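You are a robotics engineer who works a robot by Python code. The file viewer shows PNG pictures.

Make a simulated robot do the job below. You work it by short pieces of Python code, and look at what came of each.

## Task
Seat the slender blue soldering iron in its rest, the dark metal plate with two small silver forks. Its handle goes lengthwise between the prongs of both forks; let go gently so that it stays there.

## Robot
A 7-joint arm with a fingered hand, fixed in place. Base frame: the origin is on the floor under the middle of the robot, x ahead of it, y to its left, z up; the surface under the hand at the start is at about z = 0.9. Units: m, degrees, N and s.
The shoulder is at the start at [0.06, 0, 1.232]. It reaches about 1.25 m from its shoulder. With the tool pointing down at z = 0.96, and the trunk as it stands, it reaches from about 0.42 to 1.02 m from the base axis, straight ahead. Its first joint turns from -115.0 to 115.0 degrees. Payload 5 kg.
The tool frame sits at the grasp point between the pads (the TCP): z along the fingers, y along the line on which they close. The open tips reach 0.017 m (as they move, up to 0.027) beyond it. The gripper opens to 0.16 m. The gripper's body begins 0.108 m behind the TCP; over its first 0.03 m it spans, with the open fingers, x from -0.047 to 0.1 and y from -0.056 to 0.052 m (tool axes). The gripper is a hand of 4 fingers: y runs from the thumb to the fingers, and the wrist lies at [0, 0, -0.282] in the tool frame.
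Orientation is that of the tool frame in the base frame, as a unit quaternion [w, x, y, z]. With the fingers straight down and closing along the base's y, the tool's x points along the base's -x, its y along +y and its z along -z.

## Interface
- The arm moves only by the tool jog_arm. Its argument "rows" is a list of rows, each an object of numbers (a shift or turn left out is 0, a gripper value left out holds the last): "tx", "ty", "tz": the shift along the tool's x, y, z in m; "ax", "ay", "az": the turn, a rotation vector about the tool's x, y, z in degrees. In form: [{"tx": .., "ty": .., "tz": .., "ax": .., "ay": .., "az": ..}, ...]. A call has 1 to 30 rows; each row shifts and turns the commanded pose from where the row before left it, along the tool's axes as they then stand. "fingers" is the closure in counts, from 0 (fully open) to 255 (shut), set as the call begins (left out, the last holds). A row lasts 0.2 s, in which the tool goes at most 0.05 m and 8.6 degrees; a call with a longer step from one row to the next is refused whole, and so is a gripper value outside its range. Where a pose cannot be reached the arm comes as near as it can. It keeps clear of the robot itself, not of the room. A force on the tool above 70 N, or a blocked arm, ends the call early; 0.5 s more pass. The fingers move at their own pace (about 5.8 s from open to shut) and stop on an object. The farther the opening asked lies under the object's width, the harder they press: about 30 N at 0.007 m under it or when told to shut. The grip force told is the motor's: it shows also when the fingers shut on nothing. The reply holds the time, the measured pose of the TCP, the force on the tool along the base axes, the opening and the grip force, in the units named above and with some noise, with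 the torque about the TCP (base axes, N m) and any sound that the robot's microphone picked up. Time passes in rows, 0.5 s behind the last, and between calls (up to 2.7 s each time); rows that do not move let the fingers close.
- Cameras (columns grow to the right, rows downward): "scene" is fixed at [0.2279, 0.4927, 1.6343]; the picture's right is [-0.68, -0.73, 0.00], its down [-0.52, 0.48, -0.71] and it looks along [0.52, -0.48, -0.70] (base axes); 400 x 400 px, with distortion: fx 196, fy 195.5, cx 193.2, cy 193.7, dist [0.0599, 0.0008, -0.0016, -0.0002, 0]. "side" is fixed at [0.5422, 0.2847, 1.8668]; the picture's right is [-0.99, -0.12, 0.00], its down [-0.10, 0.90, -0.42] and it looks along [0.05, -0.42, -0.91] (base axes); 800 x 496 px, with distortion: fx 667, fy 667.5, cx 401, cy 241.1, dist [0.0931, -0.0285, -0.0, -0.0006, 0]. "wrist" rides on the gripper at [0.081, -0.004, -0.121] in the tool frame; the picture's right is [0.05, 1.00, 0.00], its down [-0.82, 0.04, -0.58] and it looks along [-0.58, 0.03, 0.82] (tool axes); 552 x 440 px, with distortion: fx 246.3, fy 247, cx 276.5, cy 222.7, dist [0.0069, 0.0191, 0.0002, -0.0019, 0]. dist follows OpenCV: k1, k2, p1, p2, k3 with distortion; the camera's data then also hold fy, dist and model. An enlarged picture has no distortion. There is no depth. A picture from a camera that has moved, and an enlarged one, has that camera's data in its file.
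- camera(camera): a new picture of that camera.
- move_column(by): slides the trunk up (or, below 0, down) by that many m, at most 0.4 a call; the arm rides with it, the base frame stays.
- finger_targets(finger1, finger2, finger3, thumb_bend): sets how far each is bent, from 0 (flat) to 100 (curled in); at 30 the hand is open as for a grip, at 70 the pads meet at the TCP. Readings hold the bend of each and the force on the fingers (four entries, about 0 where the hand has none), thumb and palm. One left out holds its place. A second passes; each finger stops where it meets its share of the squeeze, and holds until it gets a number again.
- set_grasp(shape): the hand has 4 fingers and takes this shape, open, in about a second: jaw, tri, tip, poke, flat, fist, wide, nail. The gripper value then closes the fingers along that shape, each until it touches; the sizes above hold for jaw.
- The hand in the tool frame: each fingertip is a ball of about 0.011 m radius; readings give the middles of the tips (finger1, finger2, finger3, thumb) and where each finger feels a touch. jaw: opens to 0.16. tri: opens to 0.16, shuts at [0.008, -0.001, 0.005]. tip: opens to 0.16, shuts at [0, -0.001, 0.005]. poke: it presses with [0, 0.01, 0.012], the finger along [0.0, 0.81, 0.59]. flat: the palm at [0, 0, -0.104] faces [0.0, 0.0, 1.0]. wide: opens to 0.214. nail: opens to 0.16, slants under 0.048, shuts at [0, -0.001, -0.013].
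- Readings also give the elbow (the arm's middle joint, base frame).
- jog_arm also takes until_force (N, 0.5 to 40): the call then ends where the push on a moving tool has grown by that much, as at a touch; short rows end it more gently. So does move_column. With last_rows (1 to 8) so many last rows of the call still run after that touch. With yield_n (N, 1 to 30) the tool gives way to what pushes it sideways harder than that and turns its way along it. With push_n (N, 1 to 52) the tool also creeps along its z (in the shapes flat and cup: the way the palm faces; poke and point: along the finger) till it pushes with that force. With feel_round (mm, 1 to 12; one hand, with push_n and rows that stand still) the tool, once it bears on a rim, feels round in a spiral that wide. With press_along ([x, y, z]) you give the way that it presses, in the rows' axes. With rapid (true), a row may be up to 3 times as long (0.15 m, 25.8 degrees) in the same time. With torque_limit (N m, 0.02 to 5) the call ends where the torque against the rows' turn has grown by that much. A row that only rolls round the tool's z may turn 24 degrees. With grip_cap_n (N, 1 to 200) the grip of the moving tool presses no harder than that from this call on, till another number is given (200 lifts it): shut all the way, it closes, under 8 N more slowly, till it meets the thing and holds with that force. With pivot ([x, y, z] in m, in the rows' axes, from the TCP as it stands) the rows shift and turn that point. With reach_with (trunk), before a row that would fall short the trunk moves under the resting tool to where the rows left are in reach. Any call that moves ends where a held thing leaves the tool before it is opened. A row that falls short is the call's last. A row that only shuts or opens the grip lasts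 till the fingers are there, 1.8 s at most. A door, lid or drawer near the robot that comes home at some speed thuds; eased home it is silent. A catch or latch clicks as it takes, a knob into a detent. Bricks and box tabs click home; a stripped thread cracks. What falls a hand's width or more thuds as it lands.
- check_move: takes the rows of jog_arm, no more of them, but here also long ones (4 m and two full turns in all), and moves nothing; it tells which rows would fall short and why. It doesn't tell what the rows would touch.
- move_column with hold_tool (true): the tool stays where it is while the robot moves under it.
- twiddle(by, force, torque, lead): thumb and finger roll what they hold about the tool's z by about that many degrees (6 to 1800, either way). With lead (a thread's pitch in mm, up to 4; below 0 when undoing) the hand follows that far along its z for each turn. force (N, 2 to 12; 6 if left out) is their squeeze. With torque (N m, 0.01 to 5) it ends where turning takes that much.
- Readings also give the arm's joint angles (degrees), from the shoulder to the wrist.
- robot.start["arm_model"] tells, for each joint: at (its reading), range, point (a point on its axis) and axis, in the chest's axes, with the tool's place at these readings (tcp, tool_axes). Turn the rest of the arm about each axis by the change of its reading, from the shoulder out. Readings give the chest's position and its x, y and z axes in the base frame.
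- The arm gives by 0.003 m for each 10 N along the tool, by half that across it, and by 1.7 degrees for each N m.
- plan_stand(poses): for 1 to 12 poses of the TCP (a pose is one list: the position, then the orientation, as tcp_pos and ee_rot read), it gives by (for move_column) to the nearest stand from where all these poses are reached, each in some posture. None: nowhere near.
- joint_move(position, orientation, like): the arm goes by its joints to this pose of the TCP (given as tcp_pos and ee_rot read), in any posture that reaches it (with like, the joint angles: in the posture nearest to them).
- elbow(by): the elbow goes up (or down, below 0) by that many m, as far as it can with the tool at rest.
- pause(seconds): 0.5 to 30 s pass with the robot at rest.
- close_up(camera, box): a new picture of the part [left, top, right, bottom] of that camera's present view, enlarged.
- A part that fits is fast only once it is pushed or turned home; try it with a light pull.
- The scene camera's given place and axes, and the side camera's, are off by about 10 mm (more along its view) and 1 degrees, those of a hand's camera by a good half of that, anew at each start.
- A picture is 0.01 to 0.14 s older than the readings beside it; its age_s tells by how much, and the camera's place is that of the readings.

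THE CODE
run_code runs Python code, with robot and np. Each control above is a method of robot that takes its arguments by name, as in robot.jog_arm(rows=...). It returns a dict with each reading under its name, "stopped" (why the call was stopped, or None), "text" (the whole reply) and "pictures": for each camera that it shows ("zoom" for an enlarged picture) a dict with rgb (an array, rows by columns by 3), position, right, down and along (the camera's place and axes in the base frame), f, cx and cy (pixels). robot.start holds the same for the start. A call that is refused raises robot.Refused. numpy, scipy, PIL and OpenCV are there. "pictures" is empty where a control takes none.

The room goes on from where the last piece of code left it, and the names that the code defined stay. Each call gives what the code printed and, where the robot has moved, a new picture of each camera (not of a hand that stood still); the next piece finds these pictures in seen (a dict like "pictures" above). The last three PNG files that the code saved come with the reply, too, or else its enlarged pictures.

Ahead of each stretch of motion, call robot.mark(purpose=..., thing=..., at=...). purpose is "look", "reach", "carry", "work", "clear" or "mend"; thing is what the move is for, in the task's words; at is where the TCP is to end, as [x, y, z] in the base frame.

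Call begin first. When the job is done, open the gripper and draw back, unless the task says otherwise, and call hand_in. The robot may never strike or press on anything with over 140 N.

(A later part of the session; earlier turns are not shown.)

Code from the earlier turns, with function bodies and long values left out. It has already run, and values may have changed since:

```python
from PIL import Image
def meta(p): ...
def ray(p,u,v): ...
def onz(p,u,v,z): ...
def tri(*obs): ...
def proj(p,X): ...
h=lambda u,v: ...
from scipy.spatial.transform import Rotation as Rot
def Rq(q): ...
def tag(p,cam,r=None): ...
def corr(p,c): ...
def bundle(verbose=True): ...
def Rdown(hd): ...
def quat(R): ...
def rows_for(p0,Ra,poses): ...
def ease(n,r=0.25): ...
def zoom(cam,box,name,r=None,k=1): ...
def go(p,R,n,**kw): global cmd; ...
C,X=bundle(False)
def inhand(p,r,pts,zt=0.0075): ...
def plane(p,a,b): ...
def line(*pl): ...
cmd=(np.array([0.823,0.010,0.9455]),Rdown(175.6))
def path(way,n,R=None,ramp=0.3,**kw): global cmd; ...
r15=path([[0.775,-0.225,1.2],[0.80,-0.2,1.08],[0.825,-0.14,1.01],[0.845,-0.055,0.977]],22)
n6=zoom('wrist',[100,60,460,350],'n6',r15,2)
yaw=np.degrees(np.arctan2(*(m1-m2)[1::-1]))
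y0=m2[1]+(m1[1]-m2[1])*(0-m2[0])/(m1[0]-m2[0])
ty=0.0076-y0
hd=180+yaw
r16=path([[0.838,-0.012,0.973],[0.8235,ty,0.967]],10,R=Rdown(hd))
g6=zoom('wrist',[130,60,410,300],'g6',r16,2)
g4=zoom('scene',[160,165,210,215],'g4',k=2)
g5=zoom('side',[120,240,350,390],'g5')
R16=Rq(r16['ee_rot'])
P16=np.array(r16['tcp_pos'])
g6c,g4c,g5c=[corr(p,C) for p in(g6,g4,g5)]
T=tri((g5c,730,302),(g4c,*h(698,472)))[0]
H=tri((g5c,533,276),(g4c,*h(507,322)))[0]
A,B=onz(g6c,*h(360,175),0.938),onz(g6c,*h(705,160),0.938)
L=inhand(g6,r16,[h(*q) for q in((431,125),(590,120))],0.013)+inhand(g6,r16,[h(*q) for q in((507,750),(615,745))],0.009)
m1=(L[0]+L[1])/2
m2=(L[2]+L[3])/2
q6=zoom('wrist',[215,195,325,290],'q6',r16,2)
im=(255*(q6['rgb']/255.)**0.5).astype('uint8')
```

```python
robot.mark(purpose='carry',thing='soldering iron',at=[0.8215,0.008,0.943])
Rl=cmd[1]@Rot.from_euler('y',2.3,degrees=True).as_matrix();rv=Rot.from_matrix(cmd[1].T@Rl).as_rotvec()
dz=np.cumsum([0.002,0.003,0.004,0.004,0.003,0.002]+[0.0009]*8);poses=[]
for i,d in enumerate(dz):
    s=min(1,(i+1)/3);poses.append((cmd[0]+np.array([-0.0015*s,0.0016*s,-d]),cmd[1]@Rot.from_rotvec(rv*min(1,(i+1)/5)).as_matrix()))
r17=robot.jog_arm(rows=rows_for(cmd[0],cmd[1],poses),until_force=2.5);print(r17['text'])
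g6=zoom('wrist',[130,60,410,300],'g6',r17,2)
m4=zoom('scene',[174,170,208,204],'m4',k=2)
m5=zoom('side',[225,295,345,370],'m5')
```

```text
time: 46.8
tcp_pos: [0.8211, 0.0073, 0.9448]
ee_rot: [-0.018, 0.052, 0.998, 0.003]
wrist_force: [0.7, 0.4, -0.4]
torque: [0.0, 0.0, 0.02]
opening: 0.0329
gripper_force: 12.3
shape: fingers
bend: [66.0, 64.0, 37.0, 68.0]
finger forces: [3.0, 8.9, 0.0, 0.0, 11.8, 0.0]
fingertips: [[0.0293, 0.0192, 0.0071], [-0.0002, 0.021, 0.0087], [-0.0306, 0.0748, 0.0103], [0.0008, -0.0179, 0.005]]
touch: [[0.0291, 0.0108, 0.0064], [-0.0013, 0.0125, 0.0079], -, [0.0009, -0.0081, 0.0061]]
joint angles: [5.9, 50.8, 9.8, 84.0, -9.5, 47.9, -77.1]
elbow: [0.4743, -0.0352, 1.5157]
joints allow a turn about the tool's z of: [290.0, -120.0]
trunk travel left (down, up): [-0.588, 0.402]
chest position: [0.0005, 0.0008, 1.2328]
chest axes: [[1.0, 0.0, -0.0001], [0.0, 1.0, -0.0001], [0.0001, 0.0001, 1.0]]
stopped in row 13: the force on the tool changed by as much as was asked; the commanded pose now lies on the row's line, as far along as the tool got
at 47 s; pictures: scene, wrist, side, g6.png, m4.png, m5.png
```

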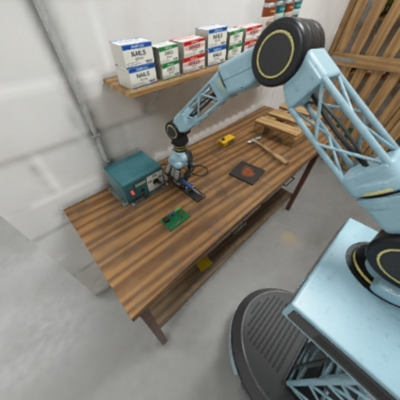

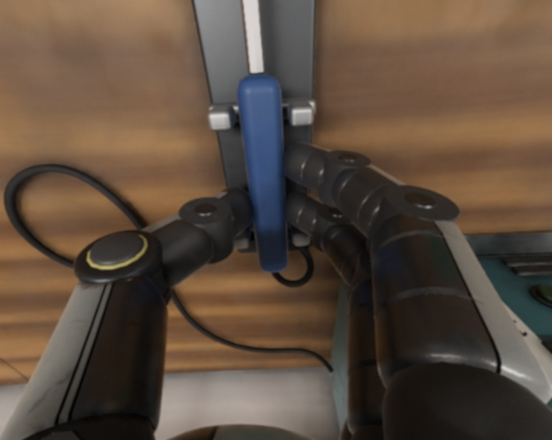

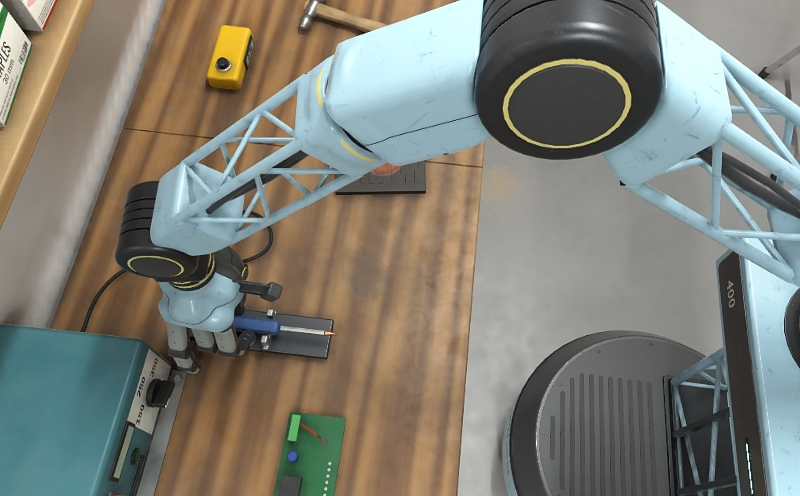

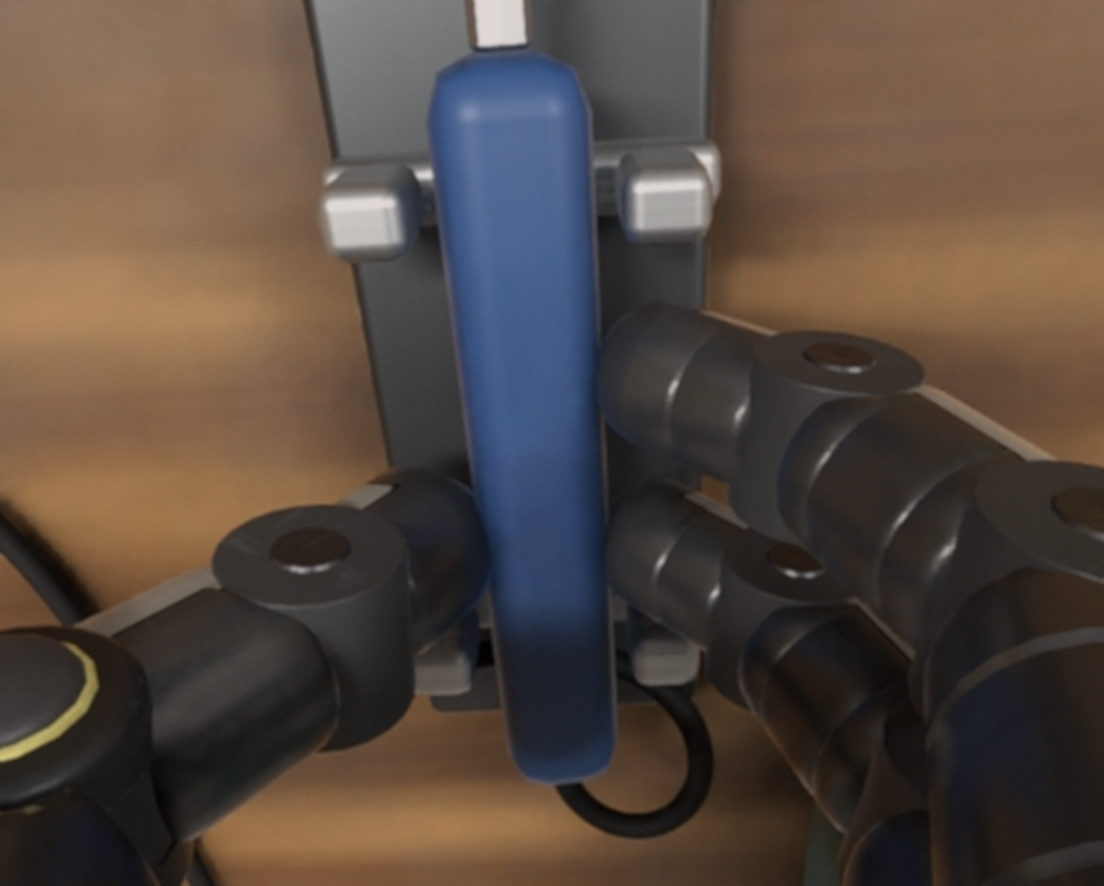

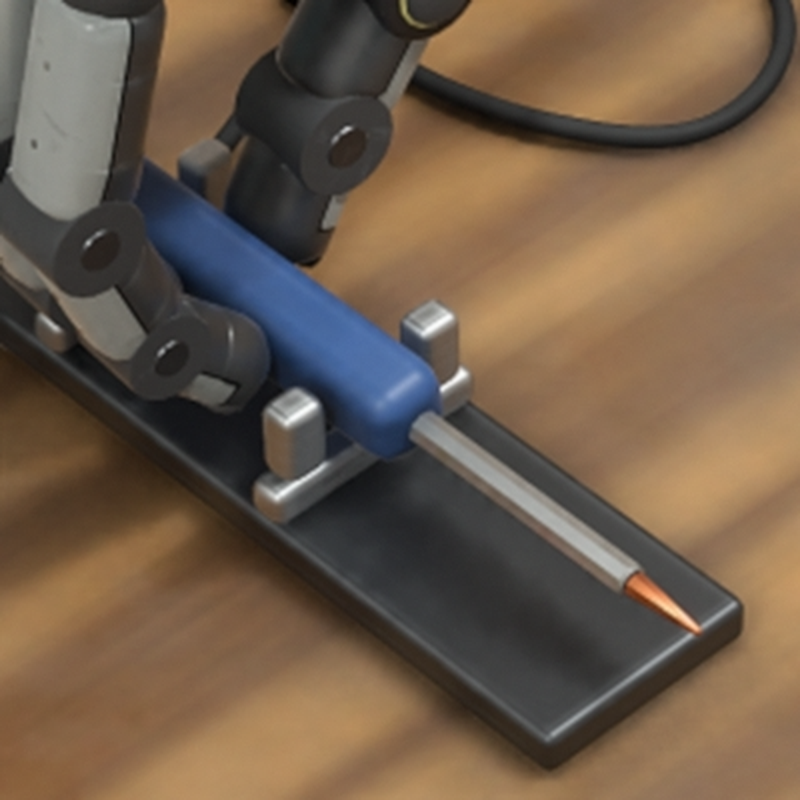

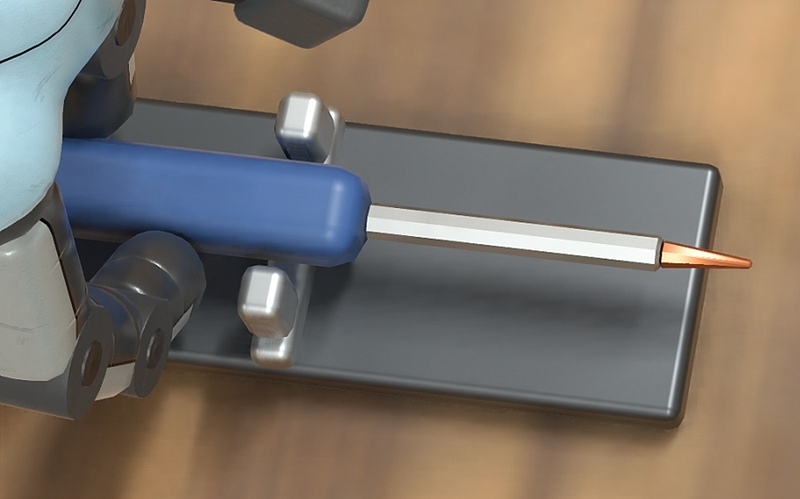

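```python
m4c,m5c=[corr(p,C) for p in(m4,m5)]
T=tri((m5c,751,264),(m4c,*h(701,632)))[0];H=tri((m5c,368,221),(m4c,*h(421,425)))[0];print(T,H)
yp=line(plane(m5c,(368,221),(751,264)),plane(m4c,h(421,425),h(701,632)));print(yp)
assert abs(yp[1])<1.5 and H[2]<0.9355
robot.mark(purpose='clear',thing='soldering iron',at=[0.821,0.007,0.945])
r18=robot.finger_targets(finger1=58,finger2=58,thumb_bend=58);print(r18['text'])
g6=zoom('wrist',[130,60,410,300],'g6',r18,2)
m4=zoom('scene',[174,170,208,204],'m4',k=2)
g5=zoom('side',[120,240,350,390],'g5')
```

```text
[0.6669 0.0101 0.9343] [0.7511 0.0103 0.9348]
[0.2732 0.4938]
time: 48.0
tcp_pos: [0.8203, 0.0065, 0.9446]
ee_rot: [-0.02, 0.052, 0.998, 0.001]
wrist_force: [0.0, 0.9, 0.2]
mean force: [0.01, 0.0, -0.21]
torque: [-0.01, -0.02, -0.01]
opening: 0.0648
gripper_force: 0.1
shape: fingers
bend: [58.0, 58.0, 43.0, 57.0]
finger forces: [0.0, 0.1, 0.0, 0.0, 0.0, 0.0]
fingertips: [[0.0305, 0.0357, 0.0056], [0.0, 0.035, 0.0059], [-0.0299, 0.0637, 0.0102], [0.0007, -0.0379, 0.0037]]
joint angles: [5.7, 50.9, 9.6, 83.8, -9.7, 48.4, -76.9]
elbow: [0.4732, -0.0375, 1.5136]
trunk travel left (down, up): [-0.588, 0.402]
chest position: [0.0005, 0.0008, 1.2328]
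chest axes: [[1.0, 0.0, -0.0002], [0.0, 1.0, -0.0001], [0.0002, 0.0001, 1.0]]
at 48 s; pictures: scene, wrist, side, g6.png, m4.png, g5.png
```

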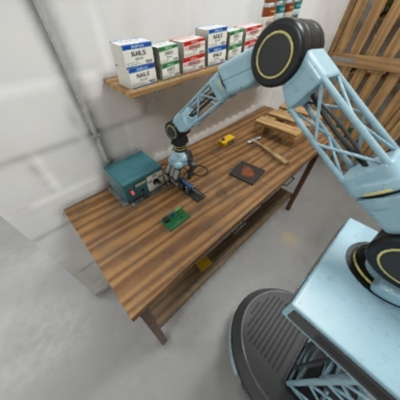

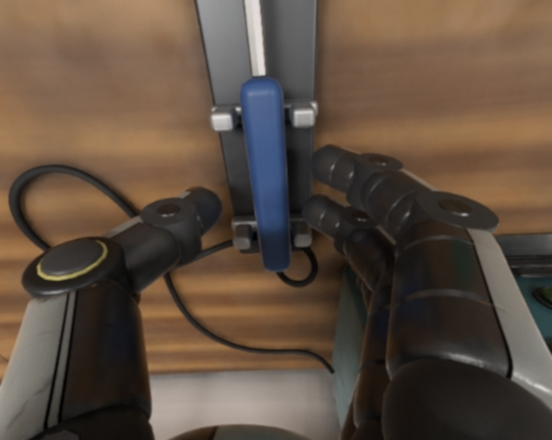

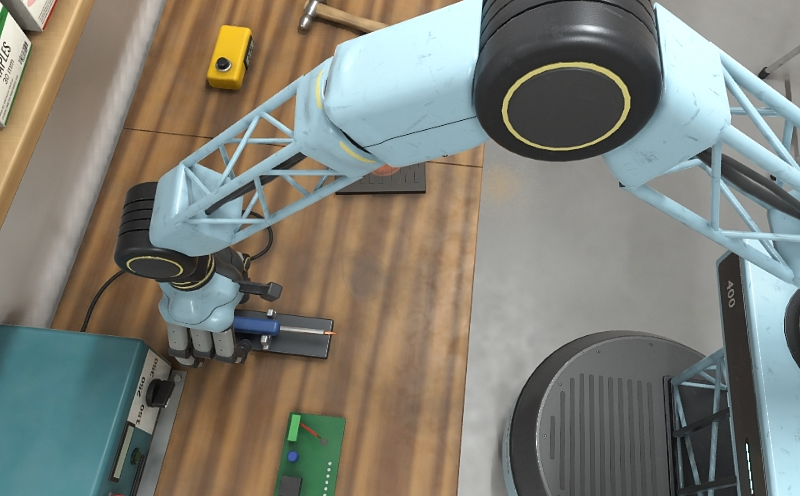

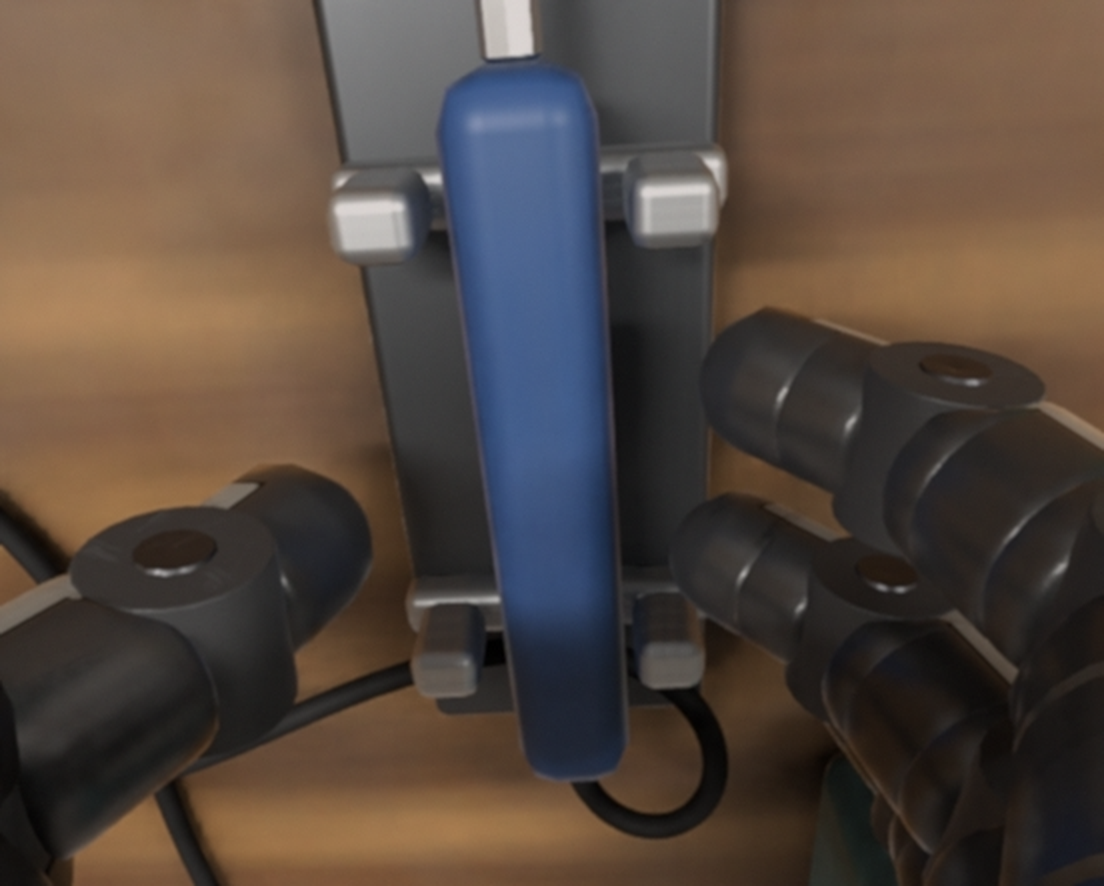

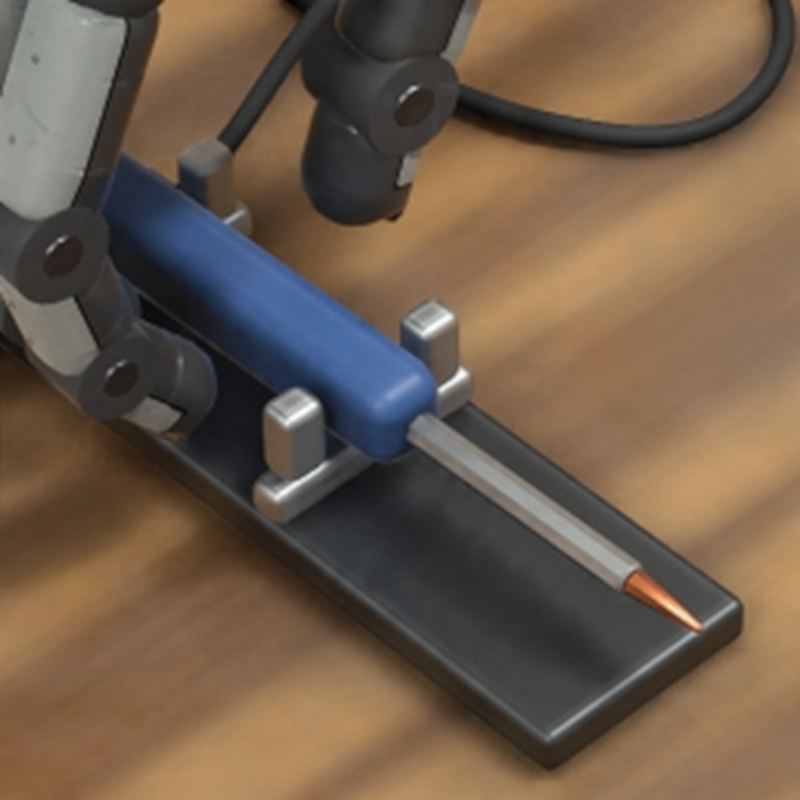

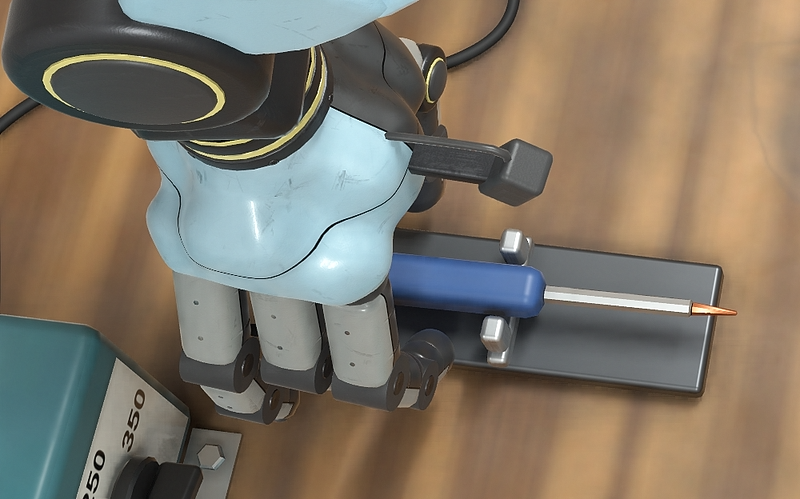

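```python
cmd=(np.array(r18['tcp_pos']),Rq(r18['ee_rot']))
robot.mark(purpose='clear',thing='soldering iron',at=[0.69,0.0,1.13])
r19=path([[0.820,0.0065,0.98],[0.80,0.005,1.02]],7);print(r19['stopped'],r19['wrist_force'])
r20=path([[0.69,0.0,1.13]],14,fingers=0);print(r20['text'])
g6=zoom('wrist',[176,170,376,330],'g6',r20,2)
m4=zoom('scene',[166,168,212,208],'m4',k=2)
g5=zoom('side',[160,270,360,390],'g5')
```

```text
None [-0.2, -0.7, 0.7]
time: 52.8
tcp_pos: [0.6914, 0.0005, 1.1307]
ee_rot: [-0.021, 0.053, 0.998, 0.003]
wrist_force: [-0.1, -0.2, -0.2]
torque: [0.01, -0.02, 0.01]
opening: 0.1598
gripper_force: 0.0
shape: tri
bend: [30.0, 30.0, 2.0, 27.0]
finger forces: [0.0, 0.0, 0.0, 0.0, 0.0, 0.1]
fingertips: [[0.0296, 0.0905, 0.007], [0.0, 0.0913, 0.0065], [-0.0298, 0.1237, -0.0155], [-0.0002, -0.0925, 0.004]]
joint angles: [10.1, 26.1, 12.9, 102.8, -6.3, 54.0, -78.6]
elbow: [0.3155, -0.0358, 1.6641]
joints allow a turn about the tool's z of: [310.0, -140.0]
trunk travel left (down, up): [-0.588, 0.402]
chest position: [0.0005, 0.0008, 1.2328]
chest axes: [[1.0, 0.0, -0.0001], [0.0, 1.0, -0.0001], [0.0001, 0.0001, 1.0]]
at 53 s; pictures: scene, wrist, side, g6.png, m4.png, g5.png
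```

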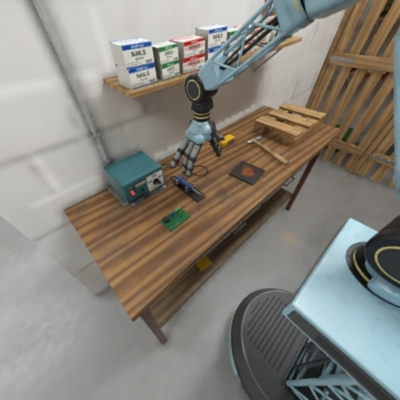

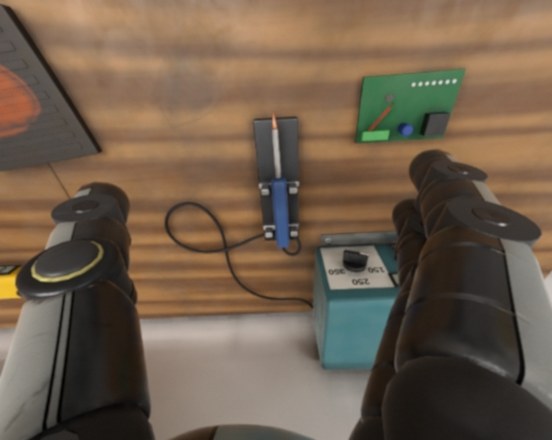

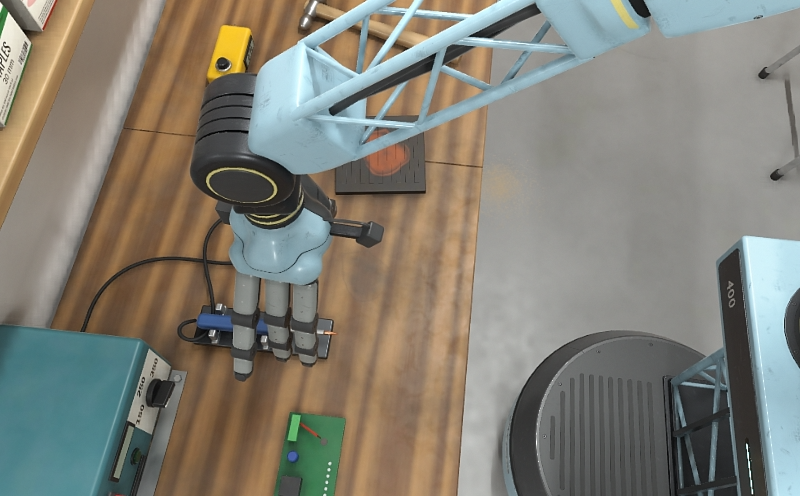

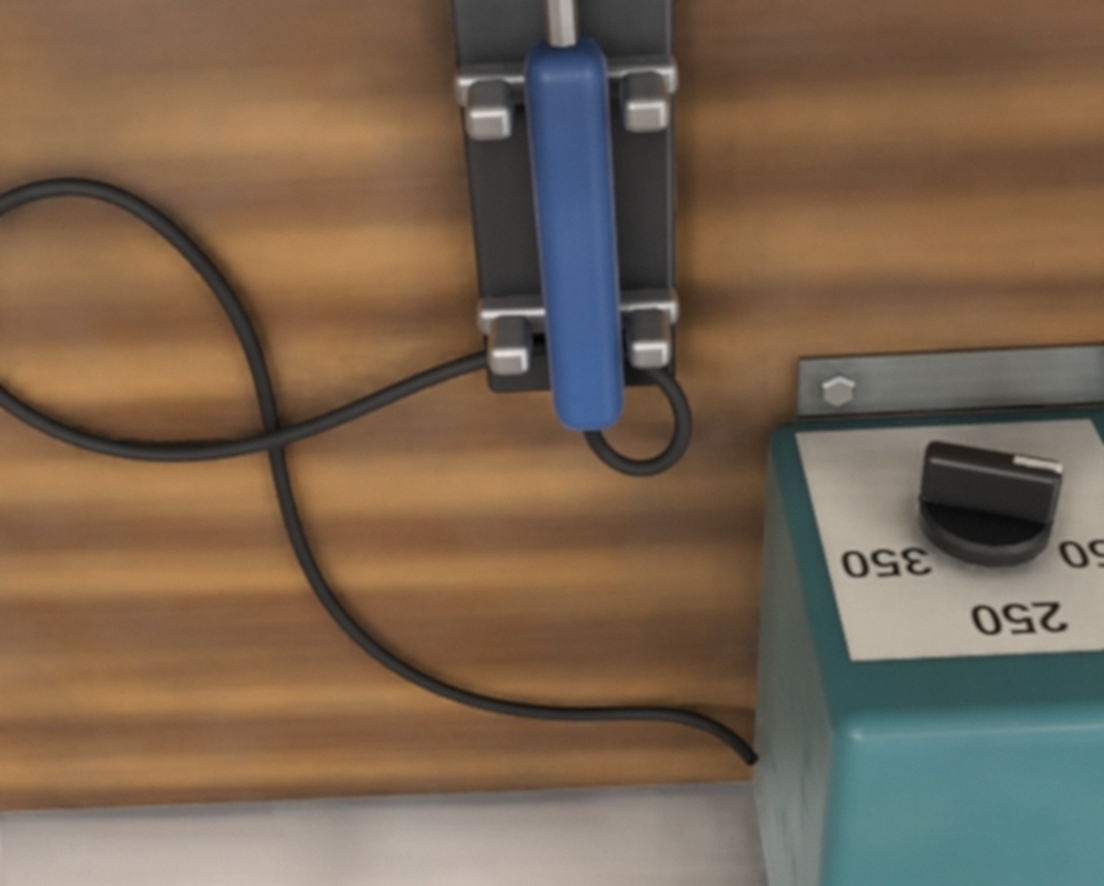

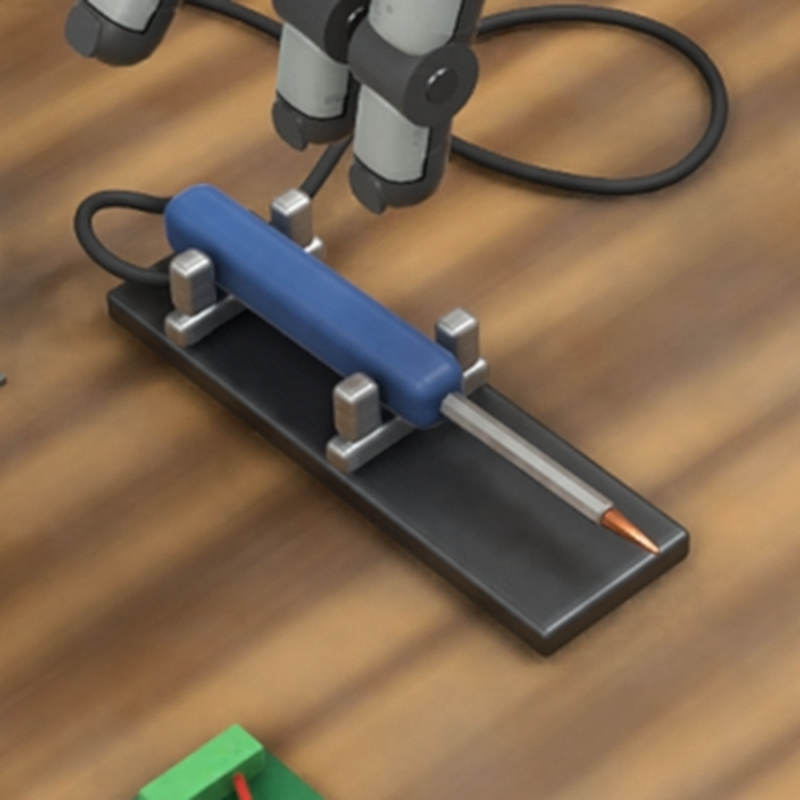

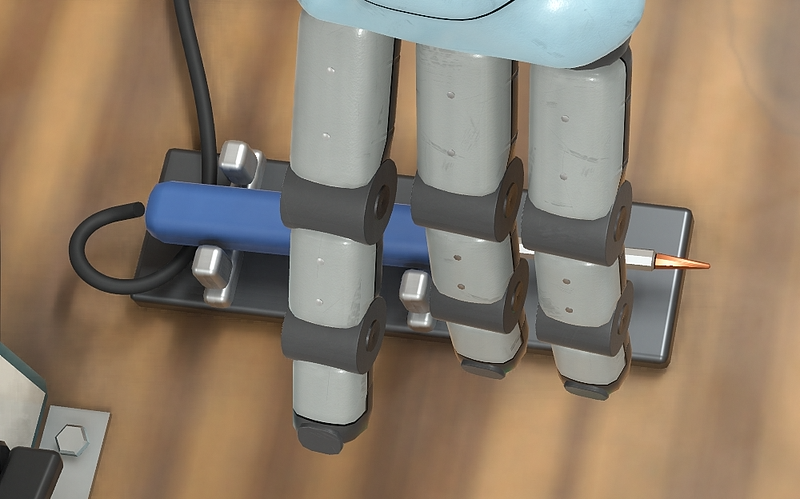

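Request:
hand_in()

```text
Handed in.
```

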